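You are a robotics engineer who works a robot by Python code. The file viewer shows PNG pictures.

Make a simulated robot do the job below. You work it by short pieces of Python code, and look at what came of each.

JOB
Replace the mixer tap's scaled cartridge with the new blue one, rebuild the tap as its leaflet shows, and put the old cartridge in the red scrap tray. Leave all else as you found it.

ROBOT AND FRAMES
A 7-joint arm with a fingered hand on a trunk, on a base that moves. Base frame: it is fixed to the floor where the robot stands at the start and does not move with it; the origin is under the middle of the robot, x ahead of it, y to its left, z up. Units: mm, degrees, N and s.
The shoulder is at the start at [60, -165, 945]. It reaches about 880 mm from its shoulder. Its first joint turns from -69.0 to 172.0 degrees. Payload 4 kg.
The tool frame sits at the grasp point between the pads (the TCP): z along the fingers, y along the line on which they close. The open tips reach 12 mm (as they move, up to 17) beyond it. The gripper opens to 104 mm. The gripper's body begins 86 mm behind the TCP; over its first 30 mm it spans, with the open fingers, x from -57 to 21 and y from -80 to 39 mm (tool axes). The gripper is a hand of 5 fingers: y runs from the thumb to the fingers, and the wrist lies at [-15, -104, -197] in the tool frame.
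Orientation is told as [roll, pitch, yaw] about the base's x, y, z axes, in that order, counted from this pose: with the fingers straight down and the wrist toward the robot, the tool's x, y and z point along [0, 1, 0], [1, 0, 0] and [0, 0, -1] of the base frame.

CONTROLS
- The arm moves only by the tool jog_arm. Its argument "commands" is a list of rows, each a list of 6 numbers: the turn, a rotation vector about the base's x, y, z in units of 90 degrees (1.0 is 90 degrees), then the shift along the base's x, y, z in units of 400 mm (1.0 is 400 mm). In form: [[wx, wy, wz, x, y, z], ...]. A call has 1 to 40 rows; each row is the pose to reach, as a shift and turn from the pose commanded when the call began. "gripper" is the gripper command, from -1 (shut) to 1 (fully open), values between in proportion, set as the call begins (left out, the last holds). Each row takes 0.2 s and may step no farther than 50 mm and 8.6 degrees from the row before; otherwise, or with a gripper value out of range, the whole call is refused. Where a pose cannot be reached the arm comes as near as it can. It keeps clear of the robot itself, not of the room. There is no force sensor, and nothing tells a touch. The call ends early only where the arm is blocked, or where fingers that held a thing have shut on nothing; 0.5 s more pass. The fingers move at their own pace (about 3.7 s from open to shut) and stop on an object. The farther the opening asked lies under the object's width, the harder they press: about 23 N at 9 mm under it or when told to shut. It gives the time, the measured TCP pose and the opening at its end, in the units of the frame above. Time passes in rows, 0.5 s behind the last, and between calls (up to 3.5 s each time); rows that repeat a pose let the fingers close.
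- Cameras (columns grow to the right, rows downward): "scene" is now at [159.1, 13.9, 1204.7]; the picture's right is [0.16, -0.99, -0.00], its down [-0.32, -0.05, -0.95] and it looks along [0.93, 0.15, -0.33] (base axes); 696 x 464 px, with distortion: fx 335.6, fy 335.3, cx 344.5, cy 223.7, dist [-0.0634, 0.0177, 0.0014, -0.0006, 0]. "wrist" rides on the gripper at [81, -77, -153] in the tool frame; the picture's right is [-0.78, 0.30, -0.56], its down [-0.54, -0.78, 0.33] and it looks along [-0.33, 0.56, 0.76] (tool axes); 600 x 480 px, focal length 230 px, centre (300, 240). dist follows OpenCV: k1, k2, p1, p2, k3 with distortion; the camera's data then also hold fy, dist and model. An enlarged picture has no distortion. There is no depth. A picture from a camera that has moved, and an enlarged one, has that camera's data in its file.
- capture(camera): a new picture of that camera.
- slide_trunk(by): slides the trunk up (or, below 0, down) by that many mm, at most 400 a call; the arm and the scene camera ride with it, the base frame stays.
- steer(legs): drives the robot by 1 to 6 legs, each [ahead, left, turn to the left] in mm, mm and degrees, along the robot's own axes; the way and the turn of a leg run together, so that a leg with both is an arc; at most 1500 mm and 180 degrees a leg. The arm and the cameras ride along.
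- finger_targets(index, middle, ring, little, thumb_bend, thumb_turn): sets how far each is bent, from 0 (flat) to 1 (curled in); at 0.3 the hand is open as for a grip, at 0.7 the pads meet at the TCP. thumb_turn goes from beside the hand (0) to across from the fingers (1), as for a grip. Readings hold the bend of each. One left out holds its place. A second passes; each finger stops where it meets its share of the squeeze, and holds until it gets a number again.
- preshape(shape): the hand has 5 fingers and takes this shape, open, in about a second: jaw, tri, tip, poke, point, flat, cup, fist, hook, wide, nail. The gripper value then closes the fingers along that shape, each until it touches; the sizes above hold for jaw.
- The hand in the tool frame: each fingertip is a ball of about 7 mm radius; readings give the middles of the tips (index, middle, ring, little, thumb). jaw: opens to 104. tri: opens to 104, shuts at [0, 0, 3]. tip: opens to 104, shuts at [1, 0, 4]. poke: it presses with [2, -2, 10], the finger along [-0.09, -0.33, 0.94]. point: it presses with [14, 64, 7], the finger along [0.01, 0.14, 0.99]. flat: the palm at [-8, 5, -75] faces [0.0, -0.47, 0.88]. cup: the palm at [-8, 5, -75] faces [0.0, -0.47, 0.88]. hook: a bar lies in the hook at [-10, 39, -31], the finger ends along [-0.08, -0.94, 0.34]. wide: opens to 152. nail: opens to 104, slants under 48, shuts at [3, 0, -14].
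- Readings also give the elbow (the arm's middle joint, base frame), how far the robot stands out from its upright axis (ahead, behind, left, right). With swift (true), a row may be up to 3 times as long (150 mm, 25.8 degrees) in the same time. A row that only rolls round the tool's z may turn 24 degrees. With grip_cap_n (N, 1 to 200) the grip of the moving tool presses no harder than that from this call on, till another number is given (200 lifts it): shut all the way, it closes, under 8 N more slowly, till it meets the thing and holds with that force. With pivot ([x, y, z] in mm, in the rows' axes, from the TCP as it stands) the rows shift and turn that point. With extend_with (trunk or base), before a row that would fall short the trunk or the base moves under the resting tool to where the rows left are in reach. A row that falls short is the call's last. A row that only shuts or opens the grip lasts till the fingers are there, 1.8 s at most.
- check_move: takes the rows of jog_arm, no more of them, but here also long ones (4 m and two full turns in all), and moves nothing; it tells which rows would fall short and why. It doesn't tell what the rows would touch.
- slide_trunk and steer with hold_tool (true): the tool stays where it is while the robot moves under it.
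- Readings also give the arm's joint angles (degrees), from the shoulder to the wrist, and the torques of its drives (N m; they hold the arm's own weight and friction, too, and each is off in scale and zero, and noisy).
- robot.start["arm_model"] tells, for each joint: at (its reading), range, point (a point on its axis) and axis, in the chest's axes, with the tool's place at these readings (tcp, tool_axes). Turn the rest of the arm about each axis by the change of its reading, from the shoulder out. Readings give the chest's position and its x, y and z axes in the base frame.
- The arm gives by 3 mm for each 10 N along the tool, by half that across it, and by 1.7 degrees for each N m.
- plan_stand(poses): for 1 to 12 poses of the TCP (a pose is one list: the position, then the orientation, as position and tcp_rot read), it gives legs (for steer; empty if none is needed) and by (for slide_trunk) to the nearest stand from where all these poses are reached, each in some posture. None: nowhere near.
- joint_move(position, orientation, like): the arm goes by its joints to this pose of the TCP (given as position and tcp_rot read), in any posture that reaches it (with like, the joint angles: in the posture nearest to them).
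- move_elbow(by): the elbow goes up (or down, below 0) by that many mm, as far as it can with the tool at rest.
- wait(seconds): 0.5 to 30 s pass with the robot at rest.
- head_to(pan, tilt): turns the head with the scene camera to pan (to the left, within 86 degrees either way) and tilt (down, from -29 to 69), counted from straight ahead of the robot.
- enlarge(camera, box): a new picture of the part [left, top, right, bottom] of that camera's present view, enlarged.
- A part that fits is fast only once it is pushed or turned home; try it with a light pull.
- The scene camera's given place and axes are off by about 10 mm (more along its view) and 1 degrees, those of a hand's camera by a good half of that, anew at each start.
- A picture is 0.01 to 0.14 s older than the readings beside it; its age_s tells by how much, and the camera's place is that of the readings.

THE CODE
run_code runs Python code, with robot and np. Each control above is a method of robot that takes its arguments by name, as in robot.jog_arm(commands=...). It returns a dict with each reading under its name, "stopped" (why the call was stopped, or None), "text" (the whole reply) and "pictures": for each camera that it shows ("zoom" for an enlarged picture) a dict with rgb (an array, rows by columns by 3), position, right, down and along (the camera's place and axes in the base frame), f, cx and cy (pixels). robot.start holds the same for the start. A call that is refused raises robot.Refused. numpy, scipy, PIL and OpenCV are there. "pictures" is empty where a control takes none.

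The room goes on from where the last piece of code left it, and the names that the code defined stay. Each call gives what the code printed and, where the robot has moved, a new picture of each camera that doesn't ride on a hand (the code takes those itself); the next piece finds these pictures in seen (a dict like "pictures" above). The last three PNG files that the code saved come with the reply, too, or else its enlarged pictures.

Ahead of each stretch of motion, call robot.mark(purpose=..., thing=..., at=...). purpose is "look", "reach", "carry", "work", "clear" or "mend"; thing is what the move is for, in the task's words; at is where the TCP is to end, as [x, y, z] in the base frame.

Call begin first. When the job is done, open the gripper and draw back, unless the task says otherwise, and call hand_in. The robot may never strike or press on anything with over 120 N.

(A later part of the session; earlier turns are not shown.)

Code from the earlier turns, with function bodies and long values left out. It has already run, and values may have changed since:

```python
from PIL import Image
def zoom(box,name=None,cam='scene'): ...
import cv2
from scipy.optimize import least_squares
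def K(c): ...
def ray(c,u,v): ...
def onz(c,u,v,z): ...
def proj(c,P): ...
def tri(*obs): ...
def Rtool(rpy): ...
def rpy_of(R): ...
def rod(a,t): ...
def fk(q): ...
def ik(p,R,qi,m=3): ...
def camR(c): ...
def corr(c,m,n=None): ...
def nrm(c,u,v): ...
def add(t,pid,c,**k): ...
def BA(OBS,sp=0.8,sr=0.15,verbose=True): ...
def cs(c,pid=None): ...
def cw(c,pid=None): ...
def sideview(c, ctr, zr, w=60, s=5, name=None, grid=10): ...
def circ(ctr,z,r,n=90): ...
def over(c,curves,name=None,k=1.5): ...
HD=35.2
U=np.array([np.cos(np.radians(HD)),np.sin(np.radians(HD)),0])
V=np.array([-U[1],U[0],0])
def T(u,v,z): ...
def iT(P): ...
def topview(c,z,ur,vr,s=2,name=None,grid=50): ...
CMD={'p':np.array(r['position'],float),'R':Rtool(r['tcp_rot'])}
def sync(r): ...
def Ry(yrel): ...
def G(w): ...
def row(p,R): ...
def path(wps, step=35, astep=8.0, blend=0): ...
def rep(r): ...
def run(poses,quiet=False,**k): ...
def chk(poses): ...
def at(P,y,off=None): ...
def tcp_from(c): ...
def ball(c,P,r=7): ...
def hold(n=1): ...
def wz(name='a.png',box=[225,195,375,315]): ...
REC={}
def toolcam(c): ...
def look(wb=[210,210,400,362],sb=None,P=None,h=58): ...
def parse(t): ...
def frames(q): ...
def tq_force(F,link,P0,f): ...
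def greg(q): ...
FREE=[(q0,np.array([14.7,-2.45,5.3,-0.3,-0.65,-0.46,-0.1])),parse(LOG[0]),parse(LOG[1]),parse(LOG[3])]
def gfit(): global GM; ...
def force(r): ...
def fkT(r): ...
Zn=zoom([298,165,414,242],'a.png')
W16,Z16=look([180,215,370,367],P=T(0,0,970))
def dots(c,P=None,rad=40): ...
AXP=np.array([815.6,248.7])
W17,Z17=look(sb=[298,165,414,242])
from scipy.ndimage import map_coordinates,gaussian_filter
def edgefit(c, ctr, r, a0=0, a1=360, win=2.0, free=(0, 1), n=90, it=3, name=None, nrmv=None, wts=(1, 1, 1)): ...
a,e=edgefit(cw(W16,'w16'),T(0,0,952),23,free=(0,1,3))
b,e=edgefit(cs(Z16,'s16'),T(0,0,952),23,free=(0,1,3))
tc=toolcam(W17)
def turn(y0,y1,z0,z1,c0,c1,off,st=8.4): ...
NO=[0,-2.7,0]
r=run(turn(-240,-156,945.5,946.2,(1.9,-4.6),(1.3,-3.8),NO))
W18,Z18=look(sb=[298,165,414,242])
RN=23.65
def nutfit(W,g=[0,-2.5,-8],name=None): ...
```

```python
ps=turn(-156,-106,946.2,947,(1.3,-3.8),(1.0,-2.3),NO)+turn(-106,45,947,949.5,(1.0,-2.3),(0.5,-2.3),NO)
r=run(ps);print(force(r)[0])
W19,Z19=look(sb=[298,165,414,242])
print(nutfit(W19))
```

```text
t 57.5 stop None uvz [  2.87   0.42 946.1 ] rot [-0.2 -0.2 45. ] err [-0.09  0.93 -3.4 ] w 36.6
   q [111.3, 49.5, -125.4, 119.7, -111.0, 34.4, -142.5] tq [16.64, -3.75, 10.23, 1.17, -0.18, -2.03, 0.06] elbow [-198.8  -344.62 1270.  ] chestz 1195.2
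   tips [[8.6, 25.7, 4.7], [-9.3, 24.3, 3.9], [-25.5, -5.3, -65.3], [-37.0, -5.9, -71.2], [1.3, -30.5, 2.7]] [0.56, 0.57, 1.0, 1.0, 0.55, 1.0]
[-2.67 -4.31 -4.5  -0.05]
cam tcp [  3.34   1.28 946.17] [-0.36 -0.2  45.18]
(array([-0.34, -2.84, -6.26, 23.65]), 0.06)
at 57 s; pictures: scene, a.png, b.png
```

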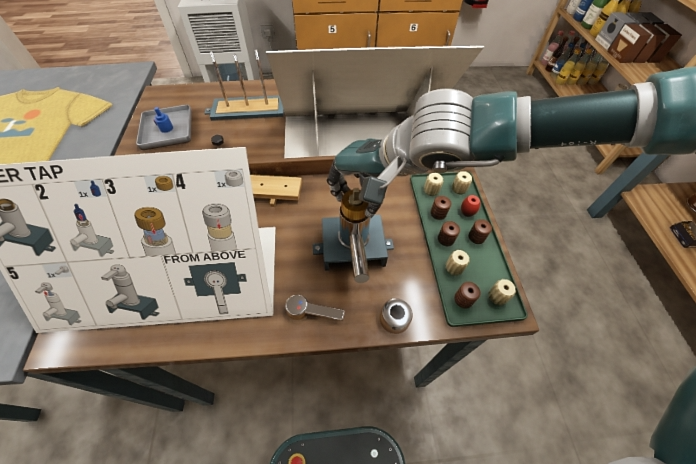

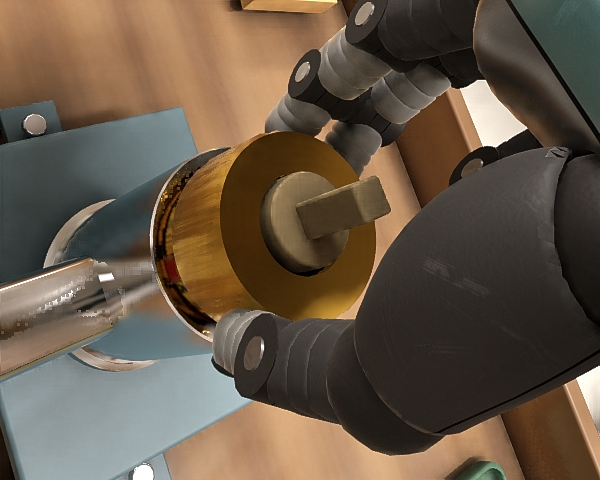

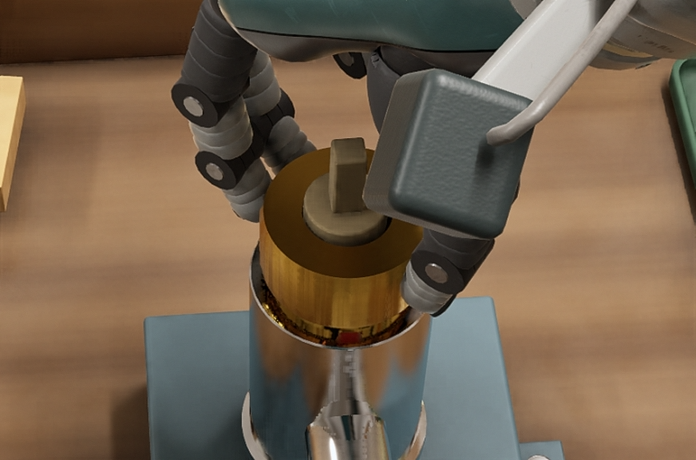

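```python
def nutz(Z,z0):
    c=cs(Z);f0=HD+180
    b,e=edgefit(c,T(0,0,925.3),27.2,[(f0-75,f0-20),(f0+10,f0+35)],win=1.5,free=(0,1))
    a,e2=edgefit(c,np.r_[b[:2],z0],RN,[(f0-70,f0+30)],win=1.5,free=(2,))
    return round(a[2],2),iT(b[:3]),e,e2
print(nutz(Zn,952),nutz(Z19,953))
YA,YB=-250,45
CA,CB=(1.5,-4.0),(-0.5,-2.3)
def back(y0,y1,z,c,w=64):
    r=run(hold(1),gripper=G(w),quiet=True)
    p=CMD['p'].copy();n=int(np.ceil((abs(y1-y0)-16)/21));sg=np.sign(y1-y0)
    mid=T(0.5,-3,z)
    ps=[(mid,Ry(y0+8*sg))]+[(mid,Ry(y)) for y in np.linspace(y0+8*sg,y1-8*sg,n+1)[1:]]+[(T(*c,z),Ry(y1))]
    return run(ps)
robot.mark(purpose='work',thing='brass nut',at=list(T(0,0,948)))
r=back(45,YA,946.5,CA);print(force(r)[0])
if not r['stopped']:
    r=run(hold(1),gripper=-1);print(force(r)[0])
W20,Z20=look(sb=[298,165,414,242])
print(nutfit(W20,[0,0,-8]))
```

```text
(np.float64(952.02), array([ -0.36,  -0.9 , 925.3 ]), 0.12, 0.07) (np.float64(953.18), array([ -0.21,  -0.51, 925.3 ]), 0.07, 0.07)
t 63.4 stop None uvz [  1.55  -1.1  946.3 ] rot [  0.   -0.3 109.8] err [-1.63  2.4  -0.2 ] w 63.4
   q [103.5, 42.2, -118.3, 94.3, -42.0, 56.6, 101.6] tq [16.81, -0.94, 7.58, 0.11, 0.47, 0.0, -0.13] elbow [-165.26 -307.83 1247.3 ] chestz 1196.3
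   tips [[9.5, 38.0, 4.1], [-9.1, 39.1, 4.1], [-25.3, -7.6, -55.4], [-37.4, -7.9, -62.3], [0.6, -40.3, 2.7]] [0.46, 0.45, 0.95, 0.96, 0.45, 0.99]
[ 0.56  0.15  0.26 -0.07]
t 65.1 stop None uvz [  1.03  -0.97 946.2 ] rot [ -0.2  -0.5 110.1] err [-2.13  2.2  -0.3 ] w 37.7
   q [103.4, 42.3, -118.3, 94.4, -42.0, 56.6, 101.4] tq [18.01, -1.0, 7.04, -0.11, 0.25, -0.01, -0.1] elbow [-162.87 -310.86 1250.5 ] chestz 1196.3
   tips [[9.0, 26.7, 4.0], [-9.9, 27.0, 3.9], [-24.7, -7.5, -60.1], [-36.1, -8.0, -65.6], [-0.8, -27.7, 2.3]] [0.54, 0.55, 0.98, 0.99, 0.55, 1.0]
[ 0.74  1.44 -0.18 -0.05]
cam tcp [ -0.98  -0.44 945.46] [ -0.21  -0.43 110.21]
(array([-1.45, -0.15, -7.64, 23.65]), 0.05)
at 65 s; pictures: scene, a.png, b.png
```

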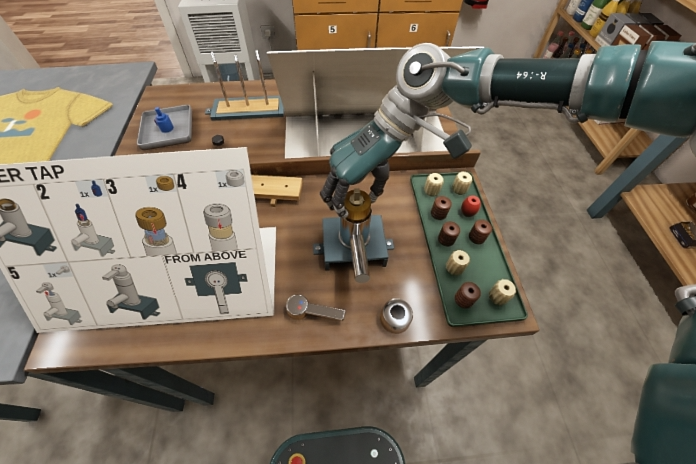

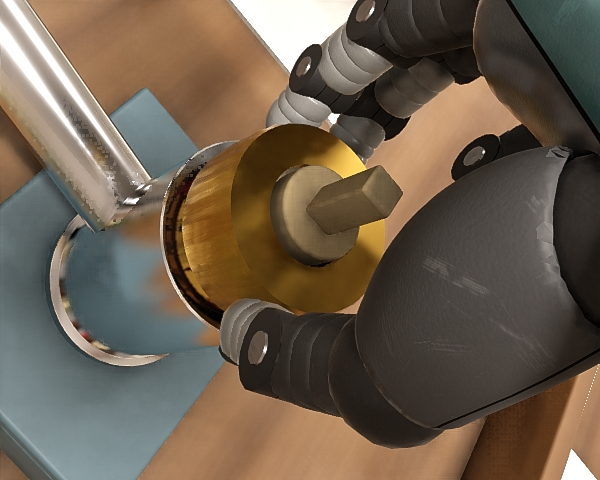

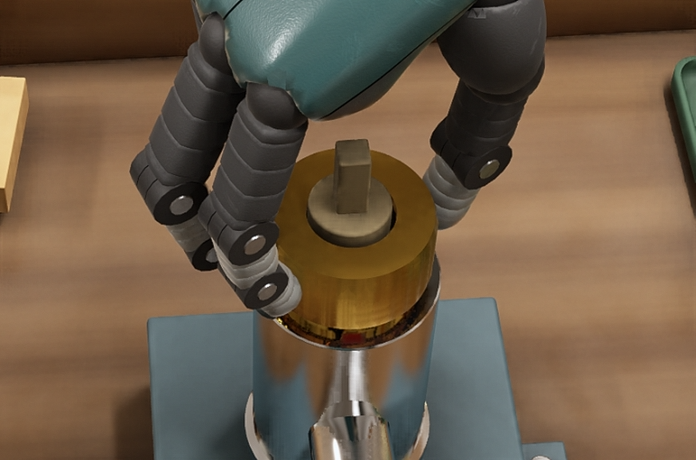

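```python
def unscrew(off,dz=4.5):
    c0=iT(CMD['p']+CMD['R']@np.array(off));z=c0[2]
    ps=turn(YA,-150,z,z+1,c0[:2],(0.8,-2.0),off)+turn(-150,YB,z+1,z+dz,(0.8,-2.0),CB,off)
    r=run(ps);print('force',force(r)[0]);return r
r=unscrew([-0.9,-0.2,0])
W21,Z21=look(sb=[298,165,414,242])
print(nutfit(W21,[0,0,-7]),nutz(Z21,954.5))
```

```text
t 72.7 stop None uvz [ -0.37  -0.35 948.6 ] rot [-0.5 -0.5 45.2] err [-0.16  1.32 -2.4 ] w 35.9
   q [112.7, 49.4, -127.0, 120.6, -112.2, 33.7, -141.0] tq [16.76, -4.4, 9.69, 2.43, 0.35, -1.97, 0.13] elbow [-203.89 -340.91 1275.6 ] chestz 1195.4
   tips [[9.0, 26.7, 4.0], [-8.9, 27.1, 3.6], [-25.2, -5.2, -64.8], [-36.4, -6.4, -71.2], [1.7, -29.8, 3.4]] [0.55, 0.54, 1.0, 1.0, 0.55, 1.0]
force [ 1.21 -6.14 -6.35 -0.01]
cam tcp [  0.92   0.88 946.73] [-0.6  -0.43 45.35]
(array([-2.42,  0.05, -5.53, 23.65]), 0.05) (np.float64(954.36), array([ -0.24,  -0.56, 925.3 ]), 0.07, 0.04)
at 73 s; pictures: scene, a.png, b.png
```

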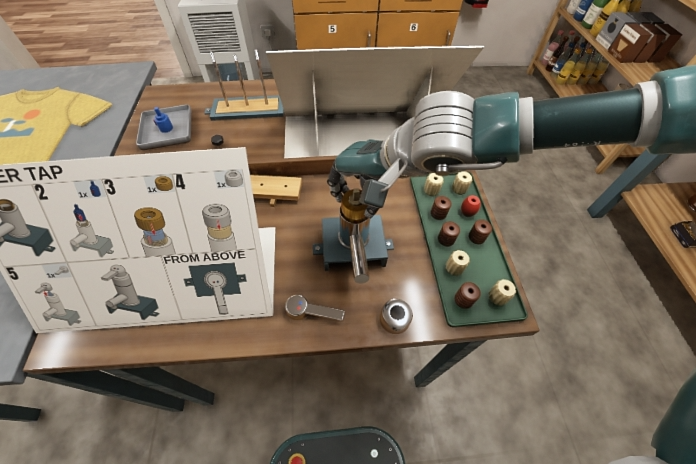

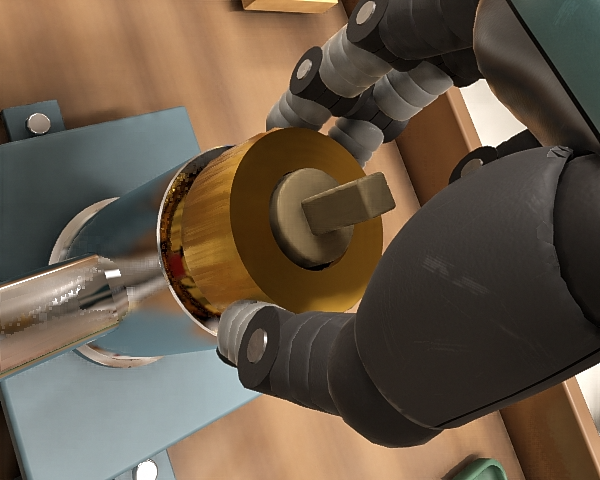

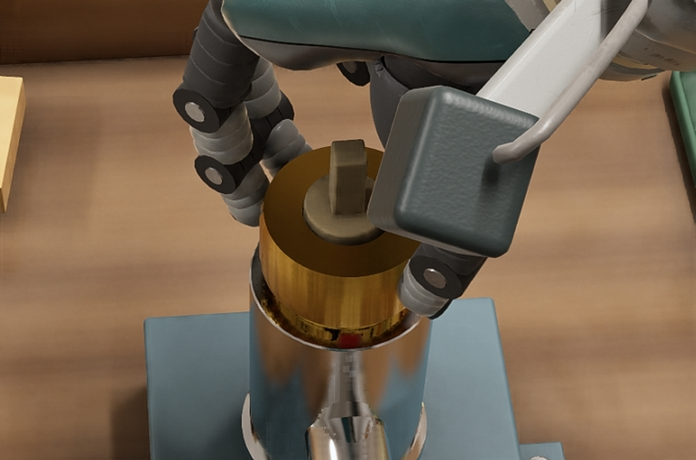

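```python
CB=(0,-3.5);CA=(1.0,-3.8);TOT=285+295
def stroke(z):
    global TOT
    r=back(YB,YA,z,CA)
    if r['stopped']: return r
    r=run(hold(1),gripper=-1,quiet=True)
    W=zoom([210,210,400,362],None,'wrist');x,e=nutfit(W,[-1,0,-7.5]);print('in hand',x,e,r['width'])
    if not(33<r['width']<43 and np.hypot(x[0]+.5,x[1])<3.5): print('check grip');return r
    r=unscrew([x[0]+0.6,x[1],0]);TOT+=YB-YA
    return r
r=stroke(947.5)
W22,Z22=look(sb=[298,165,414,242])
print(nutfit(W22,[0,0,-7]),nutz(Z22,955.6),TOT)
```

```text
t 78.1 stop None uvz [ -1.35   0.34 946.6 ] rot [  0.    0.  109.8] err [-4.31  2.03 -0.9 ] w 64.5
   q [106.2, 41.1, -121.9, 94.8, -39.5, 55.2, 100.4] tq [16.57, -1.27, 7.4, 0.45, 0.44, 0.04, -0.13] elbow [-160.41 -304.76 1259.6 ] chestz 1195.6
   tips [[9.0, 38.8, 3.9], [-9.1, 39.5, 3.5], [-24.6, -7.0, -54.3], [-37.1, -7.7, -61.9], [0.3, -40.5, 3.2]] [0.45, 0.45, 0.95, 0.96, 0.45, 0.99]
in hand [-2.5  -1.23 -8.1  23.65] 0.06 37.0
t 88.1 stop None uvz [  1.13   0.91 949.2 ] rot [-0.1  0.  45.2] err [ 0.04  2.72 -2.8 ] w 35.6
   q [111.5, 49.8, -125.0, 120.0, -110.0, 34.9, -143.2] tq [19.05, -1.76, 10.55, -1.22, -0.83, -1.59, -0.11] elbow [-203.52 -345.58 1271.2 ] chestz 1194.5
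   tips [[8.8, 26.2, 3.8], [-9.4, 27.2, 4.2], [-25.0, -4.1, -65.1], [-36.5, -6.2, -70.9], [0.2, -29.2, 2.4]] [0.55, 0.55, 1.0, 1.0, 0.55, 1.0]
force [-2.46  0.81 -8.07 -0.06]
cam tcp [ -0.84   1.63 948.28] [-0.1   0.03 45.28]
(array([-2.9 , -1.76, -7.2 , 23.65]), 0.09) (np.float64(955.61), array([ -0.34,  -0.42, 925.3 ]), 0.06, 0.04) 875
at 88 s; pictures: scene, a.png, b.png
```

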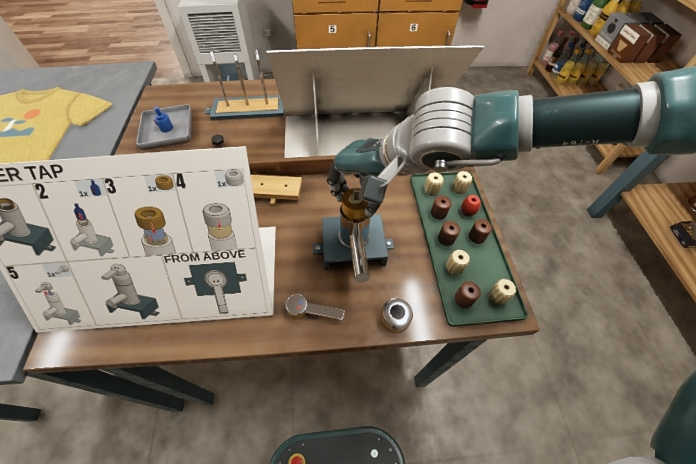

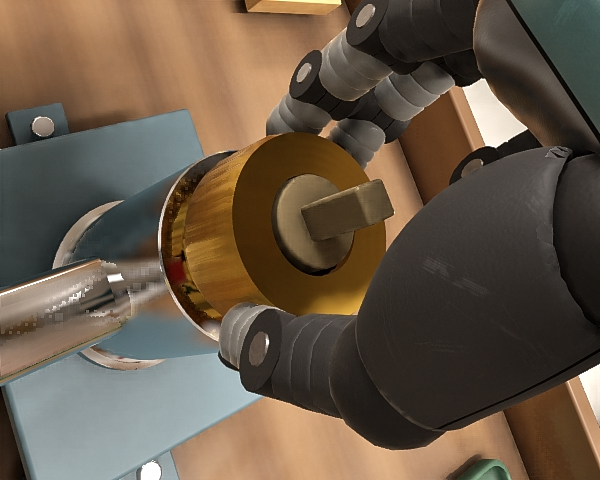

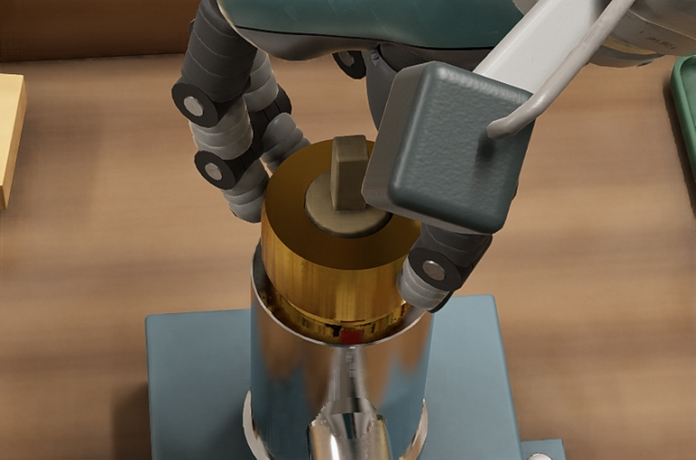

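```python
CA=(2.0,-4.3)
r=stroke(948.7)
W23,Z23=look(sb=[298,165,414,242])
print(nutfit(W23,[0,0,-7]),nutz(Z23,957),TOT)
```

```text
t 93.4 stop None uvz [  2.12  -1.86 947.8 ] rot [  0.   -0.4 109.9] err [-1.31  2.06 -0.9 ] w 64.1
   q [104.1, 41.9, -119.0, 94.1, -41.2, 56.6, 101.2] tq [17.23, -1.44, 7.42, 0.26, 0.42, -0.14, -0.15] elbow [-164.09 -308.77 1249.9 ] chestz 1196.3
   tips [[9.2, 38.6, 4.6], [-9.7, 39.3, 2.8], [-24.8, -6.9, -54.9], [-37.2, -7.8, -61.6], [-0.4, -39.9, 3.4]] [0.45, 0.45, 0.95, 0.96, 0.45, 0.99]
in hand [-0.77 -0.68 -8.88 23.65] 0.08 37.9
t 102.9 stop None uvz [  0.71   0.48 952.4 ] rot [-0.3 -0.2 44.9] err [-1.66  2.96 -0.8 ] w 38.5
   q [113.1, 49.6, -126.6, 120.3, -110.2, 34.1, -142.2] tq [15.6, -2.17, 7.52, -0.04, -0.36, -0.7, -0.06] elbow [-203.3  -343.53 1277.7 ] chestz 1195.2
   tips [[8.5, 26.8, 4.1], [-9.4, 25.3, 3.9], [-24.6, -4.1, -65.8], [-36.6, -6.2, -71.0], [1.3, -28.9, 3.0]] [0.54, 0.55, 1.0, 1.0, 0.55, 1.0]
force [ 0.51  0.06 -1.96  0.03]
cam tcp [  0.2    0.48 951.39] [-0.27 -0.1  44.92]
(array([-1.3 , -0.76, -7.58, 23.65]), 0.1) (np.float64(959.41), array([ -0.22,  -0.45, 925.3 ]), 0.07, 0.16) 1170
at 103 s; pictures: scene, a.png, b.png
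```

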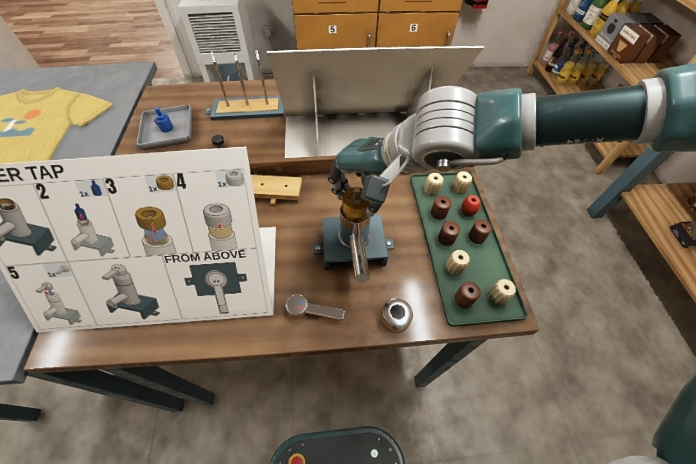

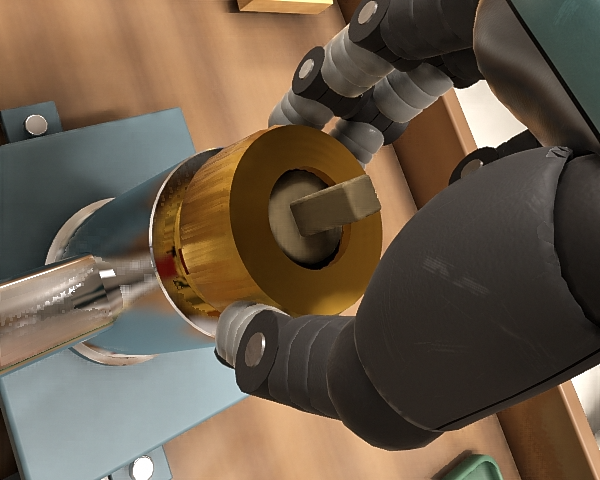

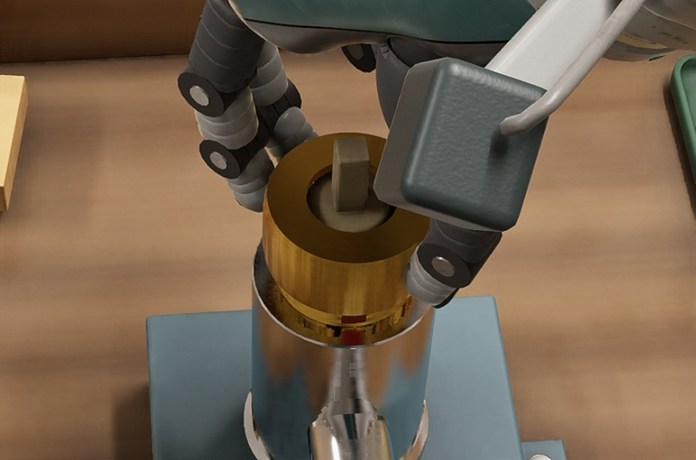

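```python
REC['nut_free']=dict(cmd=(CMD['p'].copy(),CMD['R'].copy()),r=r,W=W23,Z=Z23)
NUT=(-85,-108,15)
p=CMD['p'].copy()
ps=path([(p+[0,0,20],Ry(45),7),(p+[0,0,62],Ry(45),15),at(T(-55,-75,1005),30),at(T(*NUT[:2],920),NUT[2]),at(T(*NUT[:2],842),NUT[2]),at(T(*NUT[:2],816.5),NUT[2])+(7,)],blend=1)
chk(ps)
robot.mark(purpose='carry',thing='brass nut',at=list(ps[-1][0]))
r=run(ps[:6]);print(force(r)[0]);FREE_N=parse(r['text'])
W24,Z24=look(sb=[298,150,414,227]);print(nutfit(W24,[-1,0,-7]))
```

```text
every row is in reach
fingertips at the last pose, as now bent (base frame): [[817.0, 140.0, 812.0], [830.0, 127.0, 812.0], [822.0, 95.0, 882.0], [830.0, 86.0, 887.0], [787.0, 92.0, 813.0]]
t 104.6 stop None uvz [  -4.07   -7.16 1009.4 ] rot [-0.3 -0.3 44.8] err [-0.82  1.51 -1.45] w 36.1
   q [120.3, 52.2, -123.9, 121.9, -98.0, 39.0, -149.8] tq [14.11, -4.13, 7.67, -1.0, -0.26, -0.67, -0.07] elbow [-225.06 -356.69 1295.5 ] chestz 1195.4
   tips [[8.9, 26.1, 4.1], [-7.3, 25.2, 5.0], [-24.6, -4.1, -65.8], [-36.6, -6.2, -71.0], [-1.0, -28.7, 2.7]] [0.55, 0.55, 1.0, 1.0, 0.55, 1.0]
[ 0.2  -0.22 -0.78  0.04]
cam tcp [  -4.24   -5.18 1008.68] [-0.21 -0.22 44.89]
(array([-2.76,  0.44, -5.25, 23.65]), 0.12)
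at 105 s; pictures: scene, a.png, b.png
```

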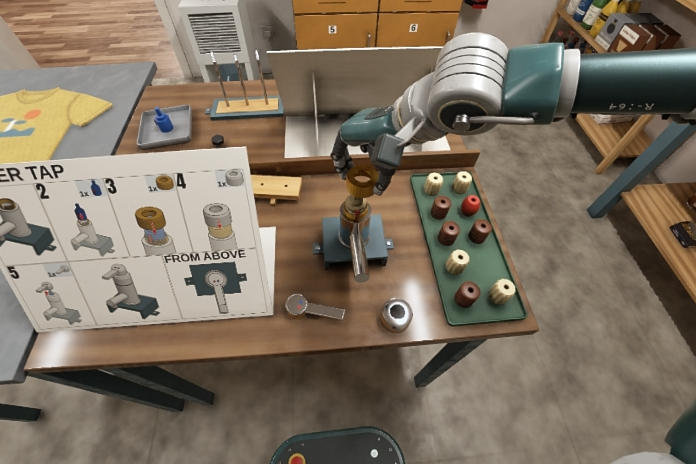

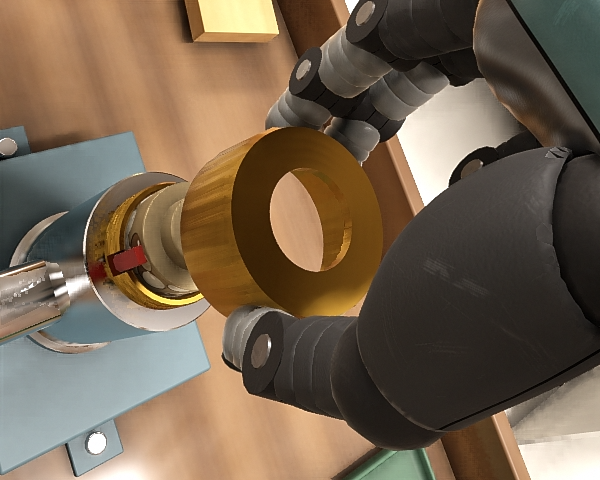

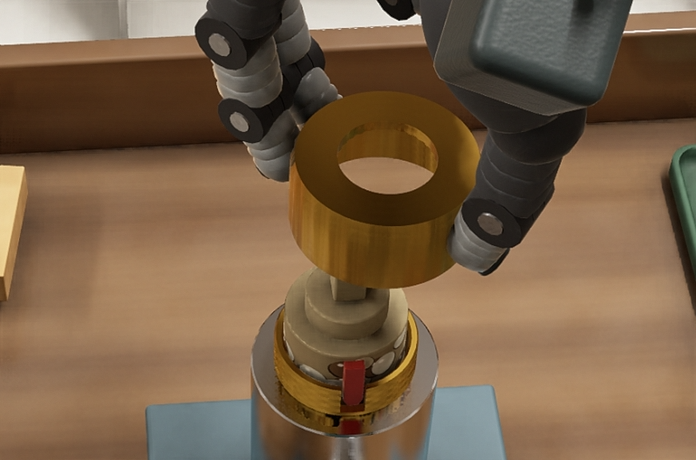

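```python
FREE.append(FREE_N);gfit()
c=cs(Z24);f0=HD+180
a,e=edgefit(c,T(-3,-7,1015),RN,[(f0-150,f0+50)],free=(0,1,2));print(iT(a[:3]),e)
b,e=edgefit(c,a[:3]-[0,0,24],RN+.3,[(f0-50,f0+30)],win=3,free=(2,),name='a.png');print(iT(b[:3]),e)
tc=toolcam(W24);x,_=nutfit(W24,[-2,0,-6]);print(x)
print(edgefit(tc,x[:3]+[0,0,24],RN+.3,[(-60,30)],win=3,free=(2,),name='b.png'))
```

```text
[  -3.95   -7.5  1015.01] 0.1
[ -3.95  -7.5  990.85] 0.1
[-2.81  0.51 -5.15 23.65]
(array([-2.81,  0.51, 20.7 , 23.95]), 0.11)
at 105 s; pictures: a.png, b.png
```

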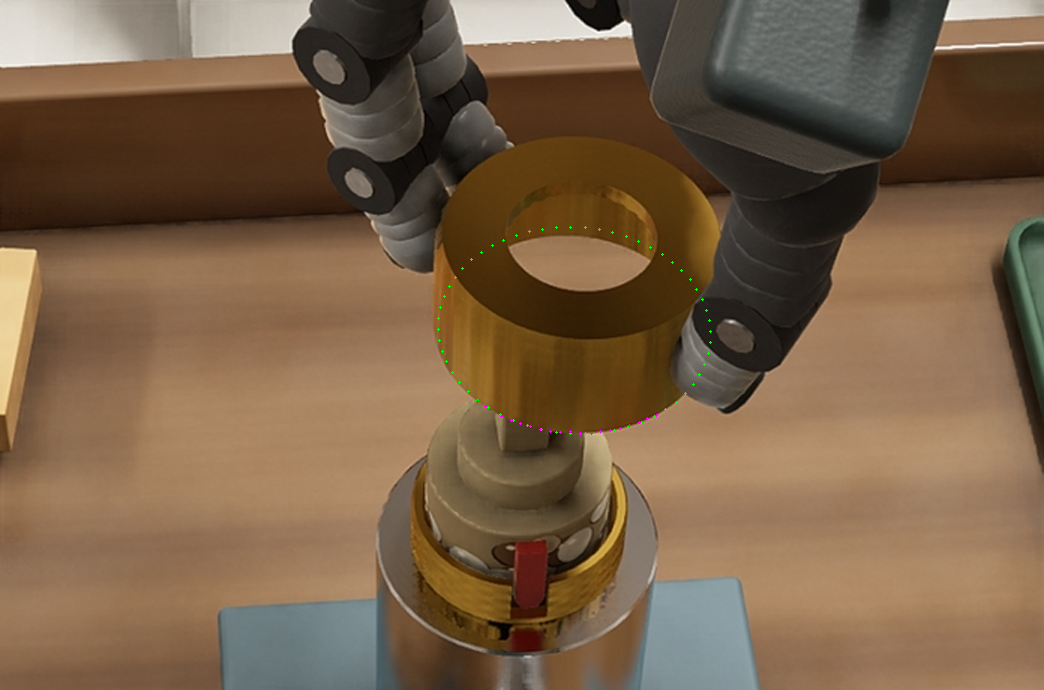

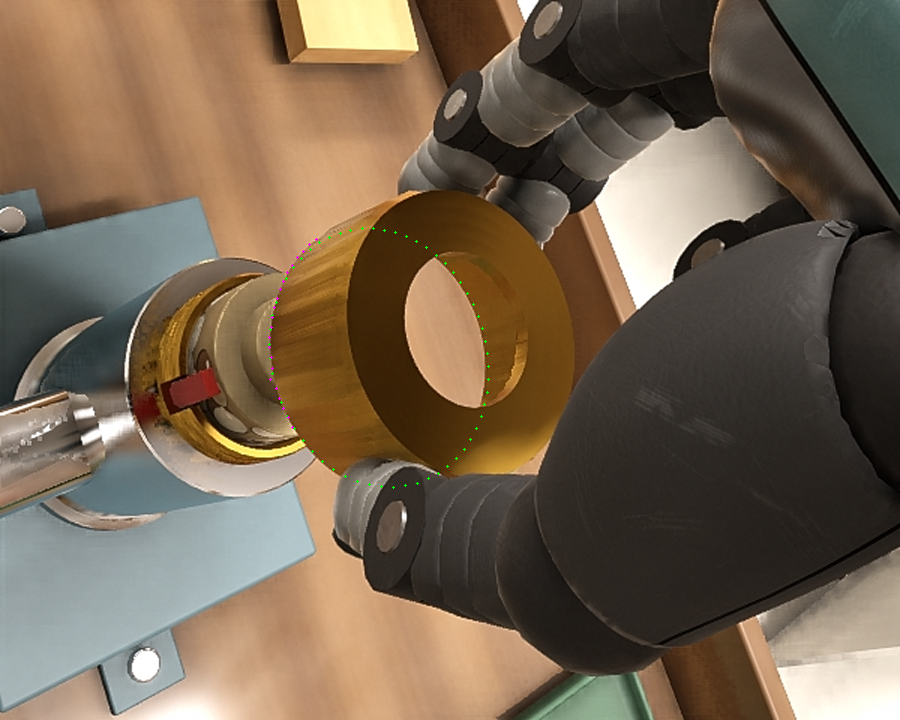

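```python
ps=path([at(T(-55,-75,1008),30),at(T(*NUT[:2],920),NUT[2]),at(T(*NUT[:2],845),NUT[2]),at(T(*NUT[:2],818.5),NUT[2])+(7,)],blend=1)
robot.mark(purpose='carry',thing='brass nut',at=list(ps[-1][0]))
r=run(ps);print(force(r)[0])
W25,Z25=look(sb=[298,165,414,242]);print(nutfit(W25,[-1,0,-7]))
```

```text
t 107.5 stop None uvz [ -87.31 -103.99  815.5 ] rot [ 0.1  0.  15. ] err [-3.81  1.63 -3.  ] w 36.0
   q [80.0, 69.3, -119.9, 132.2, -162.4, 50.8, -99.8] tq [10.35, 1.46, 5.78, 4.31, -0.8, -0.09, -0.06] elbow [-287.31 -407.99 1160.1 ] chestz 1193.9
   tips [[9.2, 27.1, 4.2], [-8.3, 25.3, 4.1], [-24.6, -4.1, -65.8], [-36.6, -6.2, -71.0], [1.2, -29.4, 3.0]] [0.55, 0.55, 1.0, 1.0, 0.55, 1.0]
[ 0.62 -0.31 -1.87 -0.03]
cam tcp [ -85.29 -103.63  817.73] [-0.01 -0.02 15.09]
(array([-1.66,  0.12, -5.68, 23.65]), 0.11)
at 108 s; pictures: scene, a.png, b.png
```

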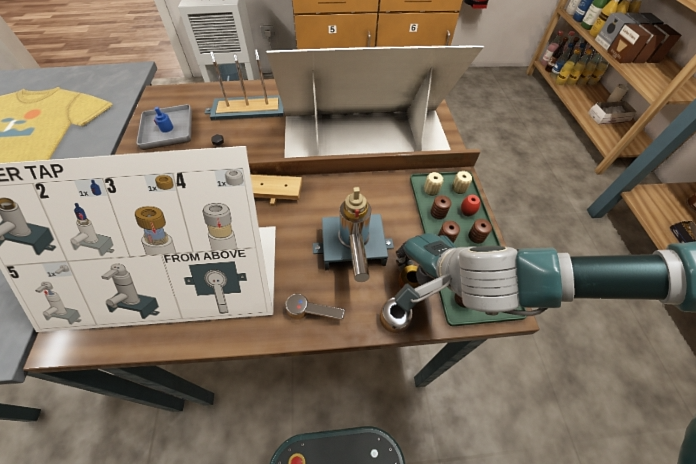

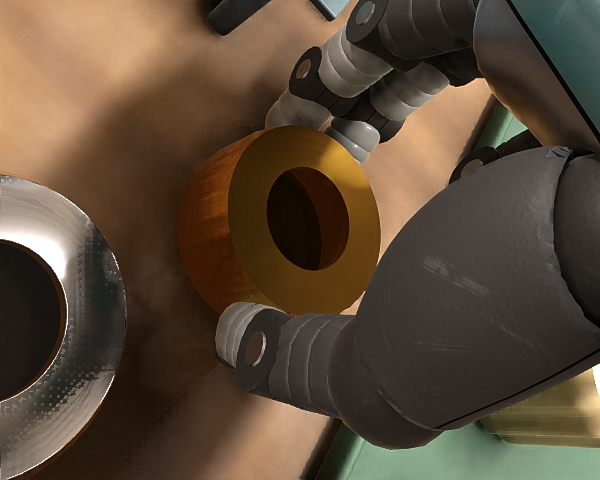

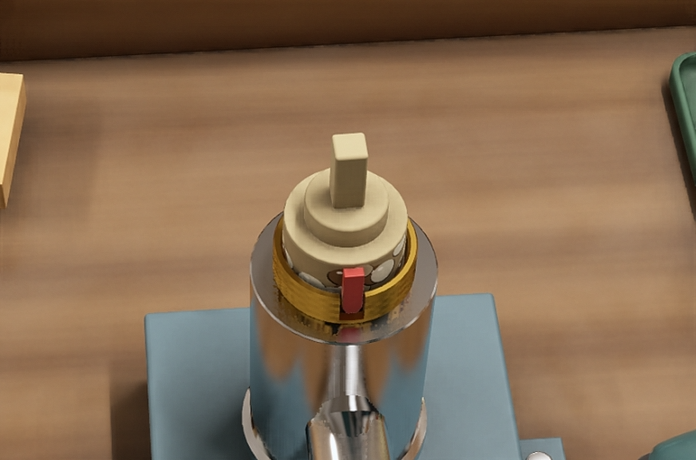

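```python
REC['nut_set']=dict(cmd=(CMD['p'].copy(),CMD['R'].copy()),r=r,W=W25);REC['cart0']=Z25
robot.mark(purpose='clear',thing='brass nut',at=list(at(T(*NUT[:2],870),NUT[2])[0]))
r=run(hold(1),gripper=G(66),quiet=True);FREE.append(parse(r['text']))
ps=path([at(T(*NUT[:2],870),NUT[2])+(25,),at(T(-80,-100,940),20),at(T(-45,-60,1008),32),at(T(0,-2.5,1005),42)],blend=1)
robot.mark(purpose='reach',thing='old scaled cartridge',at=list(at(T(0,0,947),42)[0]))
r=run(ps,gripper=G(62));FREE.append(parse(r['text']));gfit()
W26,Z26=look([200,235,340,347],sb=[298,165,414,242])
Z26b=zoom([330,230,504,346],'c.png')
```

```text
t 112.1 stop None uvz [  -1.6     0.51 1003.9 ] rot [ 0.  -0.1 42.2] err [-2.55  1.43 -1.1 ] w 62.2
   q [105.6, 54.5, -107.3, 121.9, -104.5, 48.9, -146.4] tq [14.14, -1.84, 7.76, 0.13, -0.47, -0.56, -0.03] elbow [-214.57 -362.99 1247.5 ] chestz 1195.7
   tips [[8.2, 37.9, 3.6], [-8.8, 38.1, 4.3], [-25.2, -7.5, -55.2], [-35.8, -7.9, -61.9], [0.3, -39.0, 2.8]] [0.46, 0.46, 0.95, 0.96, 0.46, 1.0]
cam tcp [  -2.32    1.98 1002.03] [ 0.12 -0.01 42.24]
at 112 s; pictures: scene, a.png, b.png, c.png
```

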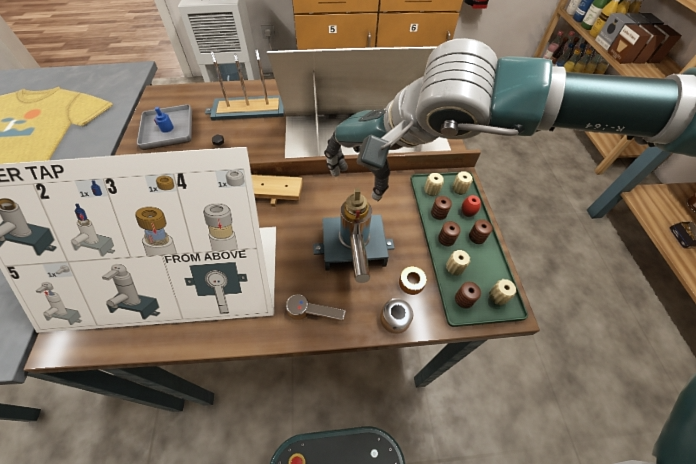

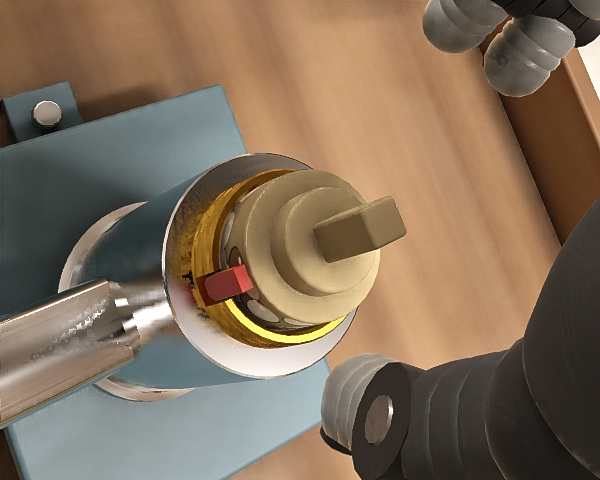

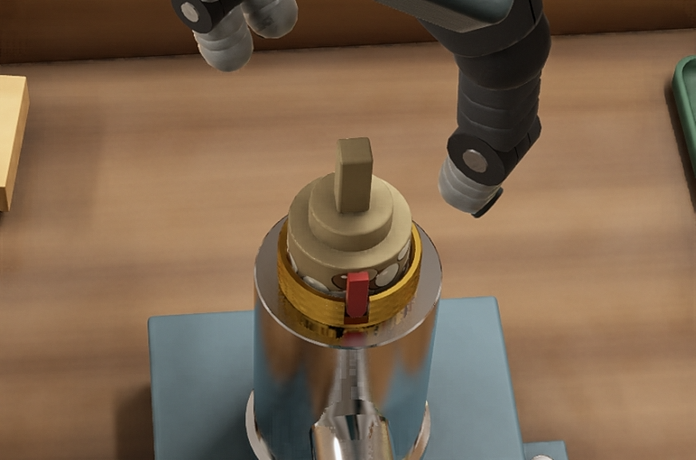

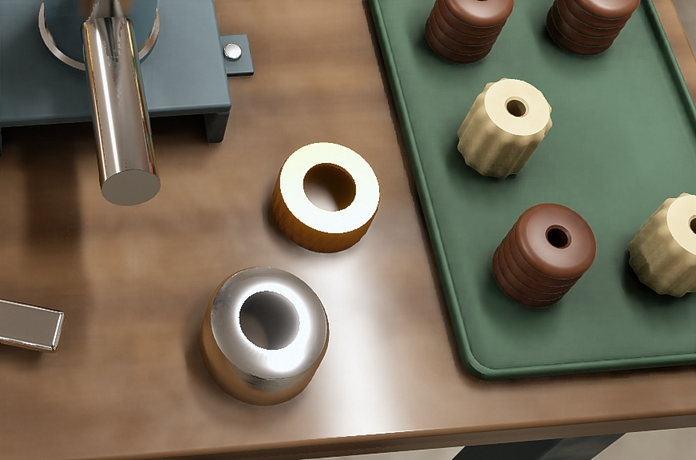

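```python
f0=HD+180
for c,n in ((cw(W26),'a.png'),(cs(Z26),'b.png')):
    b,e=edgefit(c,T(0,0,925.3),27.2,[(f0-110,f0-15),(f0+15,f0+110)],win=2,free=(0,1,3));print('body',iT(b[:3]),b[3],e)
    k,e=edgefit(c,np.r_[b[:2],935],20.3,[(f0-100,f0-15),(f0+15,f0+95)],win=1,free=(2,3));print('collar',k[2:],e)
    t,e=edgefit(c,np.r_[b[:2],948],17,[(f0+110,f0+150),(f0+210,f0+250)],win=1.5,free=(2,3));print('cart top',t[2:],e)
    over(c,[circ(b,925.3,b[3],50),circ(b,935,20.3,50),circ(b,935,18,50),circ(b,948,17,50),circ(b,956.5,11.5,30)],n)
```

```text
body [ -1.51  -1.35 925.3 ] 26.950333770066187 0.08
collar [937.37  20.25] 0.05
cart top [946.96  18.63] 0.29
body [ -1.35  -0.96 925.3 ] 27.196073183478557 0.25
collar [937.42  19.99] 0.16
cart top [947.45  18.87] 0.28
at 112 s; pictures: a.png, b.png
```

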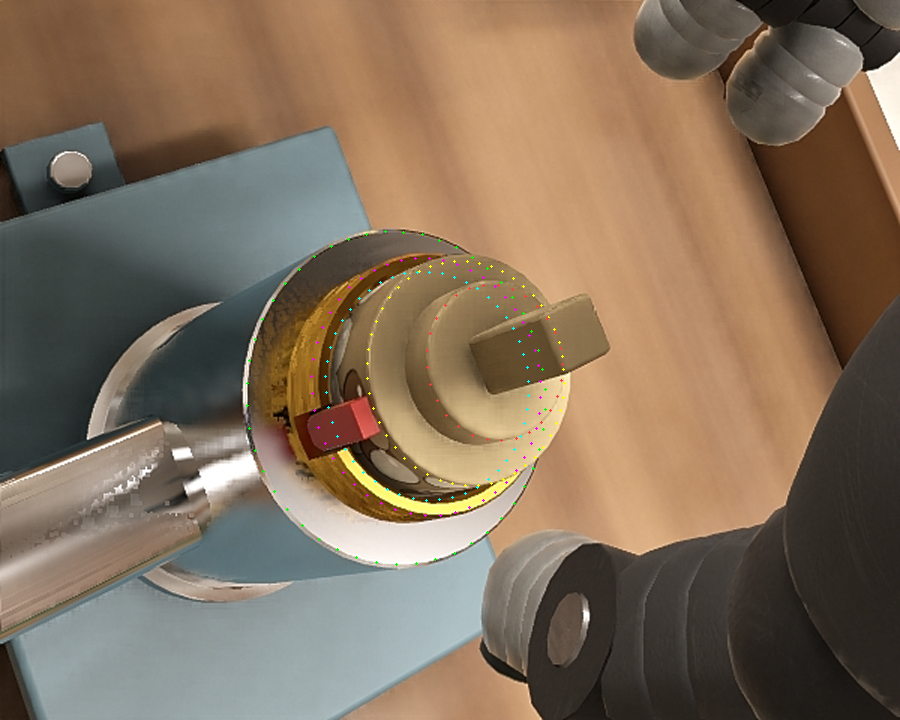

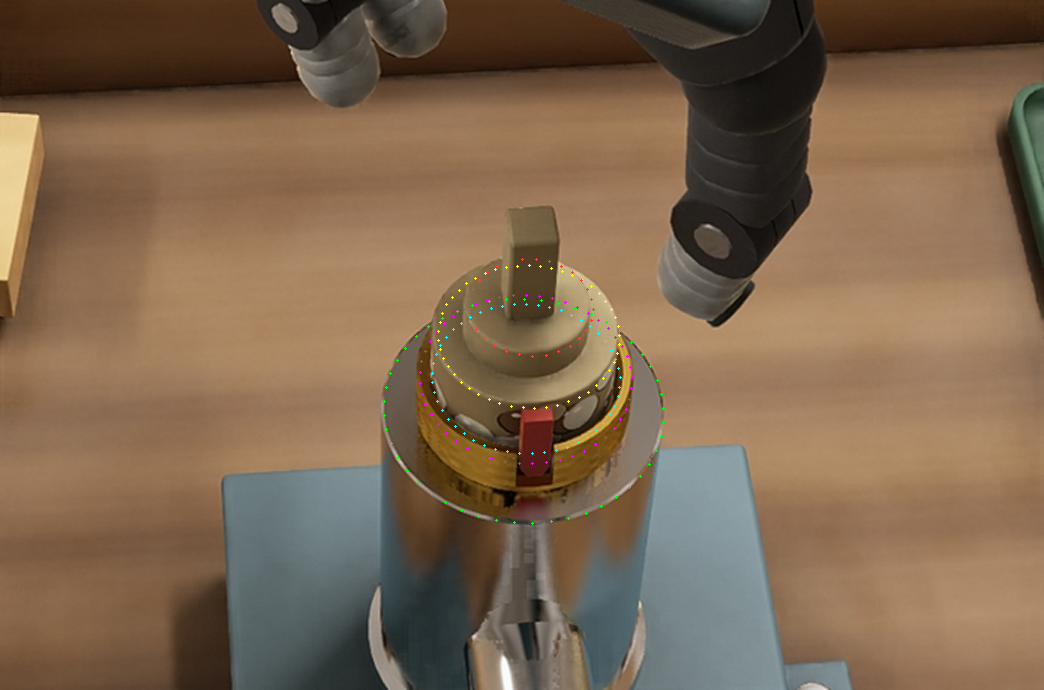

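```python
r=run(path([at(T(1.3,-4.3,949),42)],step=16),gripper=G(54));print(force(r)[0])
W27=zoom([210,210,400,362],'c.png','wrist')
def tooldir(yrel,ang): # angle in the tool's xy of a direction given in the table frame
    d=Ry(yrel).T@(np.cos(np.radians(ang))*U+np.sin(np.radians(ang))*V);return np.degrees(np.arctan2(d[1],d[0]))
print(tooldir(42,180))
tc=toolcam(W27);p,R=tcp_from(W27);print(iT(p))
print(edgefit(tc,[0,0,23.5],27.1,[(-60,30)],win=4,free=(0,1,2),name='a.png'))
Z27=zoom([298,165,414,242],'b.png')
```

```text
t 113.3 stop None uvz [  3.28  -0.72 946.1 ] rot [ 0.1 -0.1 42. ] err [ 0.05  3.95 -2.9 ] w 53.1
   q [98.4, 53.8, -109.4, 120.3, -113.8, 44.3, -143.5] tq [14.56, -0.56, 7.39, 1.09, -0.41, -0.61, -0.1] elbow [-207.45 -358.1  1222.1 ] chestz 1195.7
   tips [[7.8, 33.5, 4.1], [-8.8, 34.4, 3.8], [-25.2, -7.5, -55.2], [-35.8, -7.9, -61.9], [0.1, -34.7, 3.3]] [0.49, 0.5, 0.95, 0.96, 0.5, 1.0]
[ 0.24  0.    0.06 -0.03]
-47.99999999999999
[  1.83   0.63 946.95]
(array([-0.49, -1.89, 24.25, 27.1 ]), 0.07)
at 113 s; pictures: scene, c.png, a.png, b.png
```

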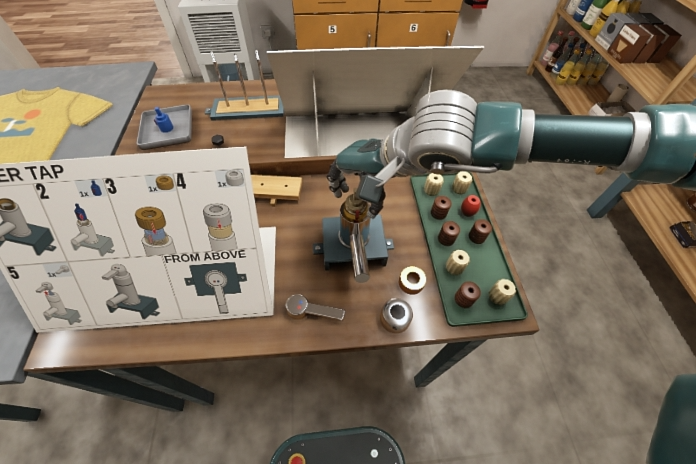

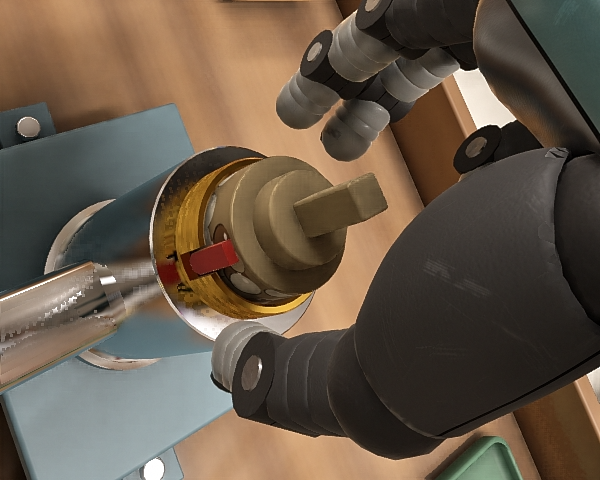

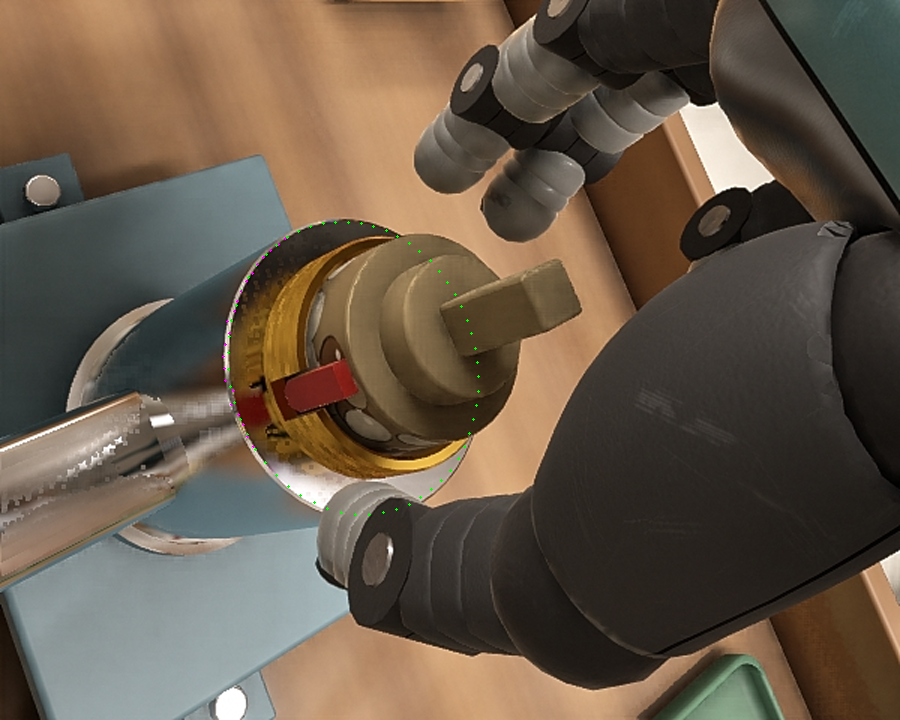

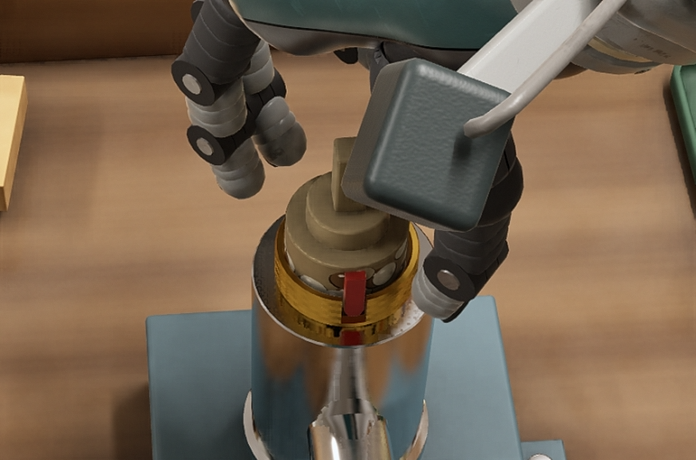

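```python
FREE.append(parse(r['text']));gfit()
r=run(hold(1),gripper=-1);print(force(r)[0])
W28=zoom([210,210,400,362],'c.png','wrist')
REC['cart_grip']=dict(cmd=(CMD['p'].copy(),CMD['R'].copy()),r=r,W=W28)
p=CMD['p'].copy()
robot.mark(purpose='work',thing='old scaled cartridge',at=list(p+[0,0,45]))
if 22<r['width']<33:
    r=run(path([(p+[0,0,16],Ry(42),4),(p+[0,0,45],Ry(42),8)]));print(force(r)[0])
W29,Z29=look(sb=[298,165,414,242])
```

```text
t 115.2 stop None uvz [  2.69  -1.04 948.5 ] rot [ 0.1 -0.2 42. ] err [-0.25  3.35 -0.5 ] w 25.8
   q [98.5, 53.9, -109.3, 120.4, -113.9, 44.3, -143.4] tq [14.1, -1.98, 7.03, 1.62, -0.22, -0.54, -0.04] elbow [-207.45 -358.1  1222.1 ] chestz 1195.3
   tips [[8.8, 20.4, 3.8], [-8.8, 18.0, 4.0], [-25.9, -6.7, -60.1], [-35.3, -6.9, -66.8], [-0.8, -23.6, 2.9]] [0.59, 0.62, 0.98, 1.0, 0.59, 1.0]
[ 0.45 -1.1   1.21 -0.01]
t 117.2 stop None uvz [  0.09  -0.92 991.8 ] rot [ 0.  -0.2 42.1] err [-2.45  1.95 -2.2 ] w 23.6
   q [103.2, 54.8, -106.4, 121.5, -106.4, 48.4, -146.4] tq [14.7, -1.6, 7.52, 0.42, -0.33, -0.5, -0.12] elbow [-215.15 -362.58 1240.3 ] chestz 1195.3
   tips [[8.8, 20.4, 3.8], [-8.3, 18.2, 3.8], [-26.8, -4.2, -66.1], [-36.6, -6.0, -71.8], [-0.1, -22.1, 2.7]] [0.6, 0.62, 1.0, 1.0, 0.59, 1.0]
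[ 1.23  0.14 -0.7  -0.04]
cam tcp [ -0.14  -0.62 992.67] [ 0.08 -0.29 42.13]
at 117 s; pictures: scene, c.png, a.png, b.png
```

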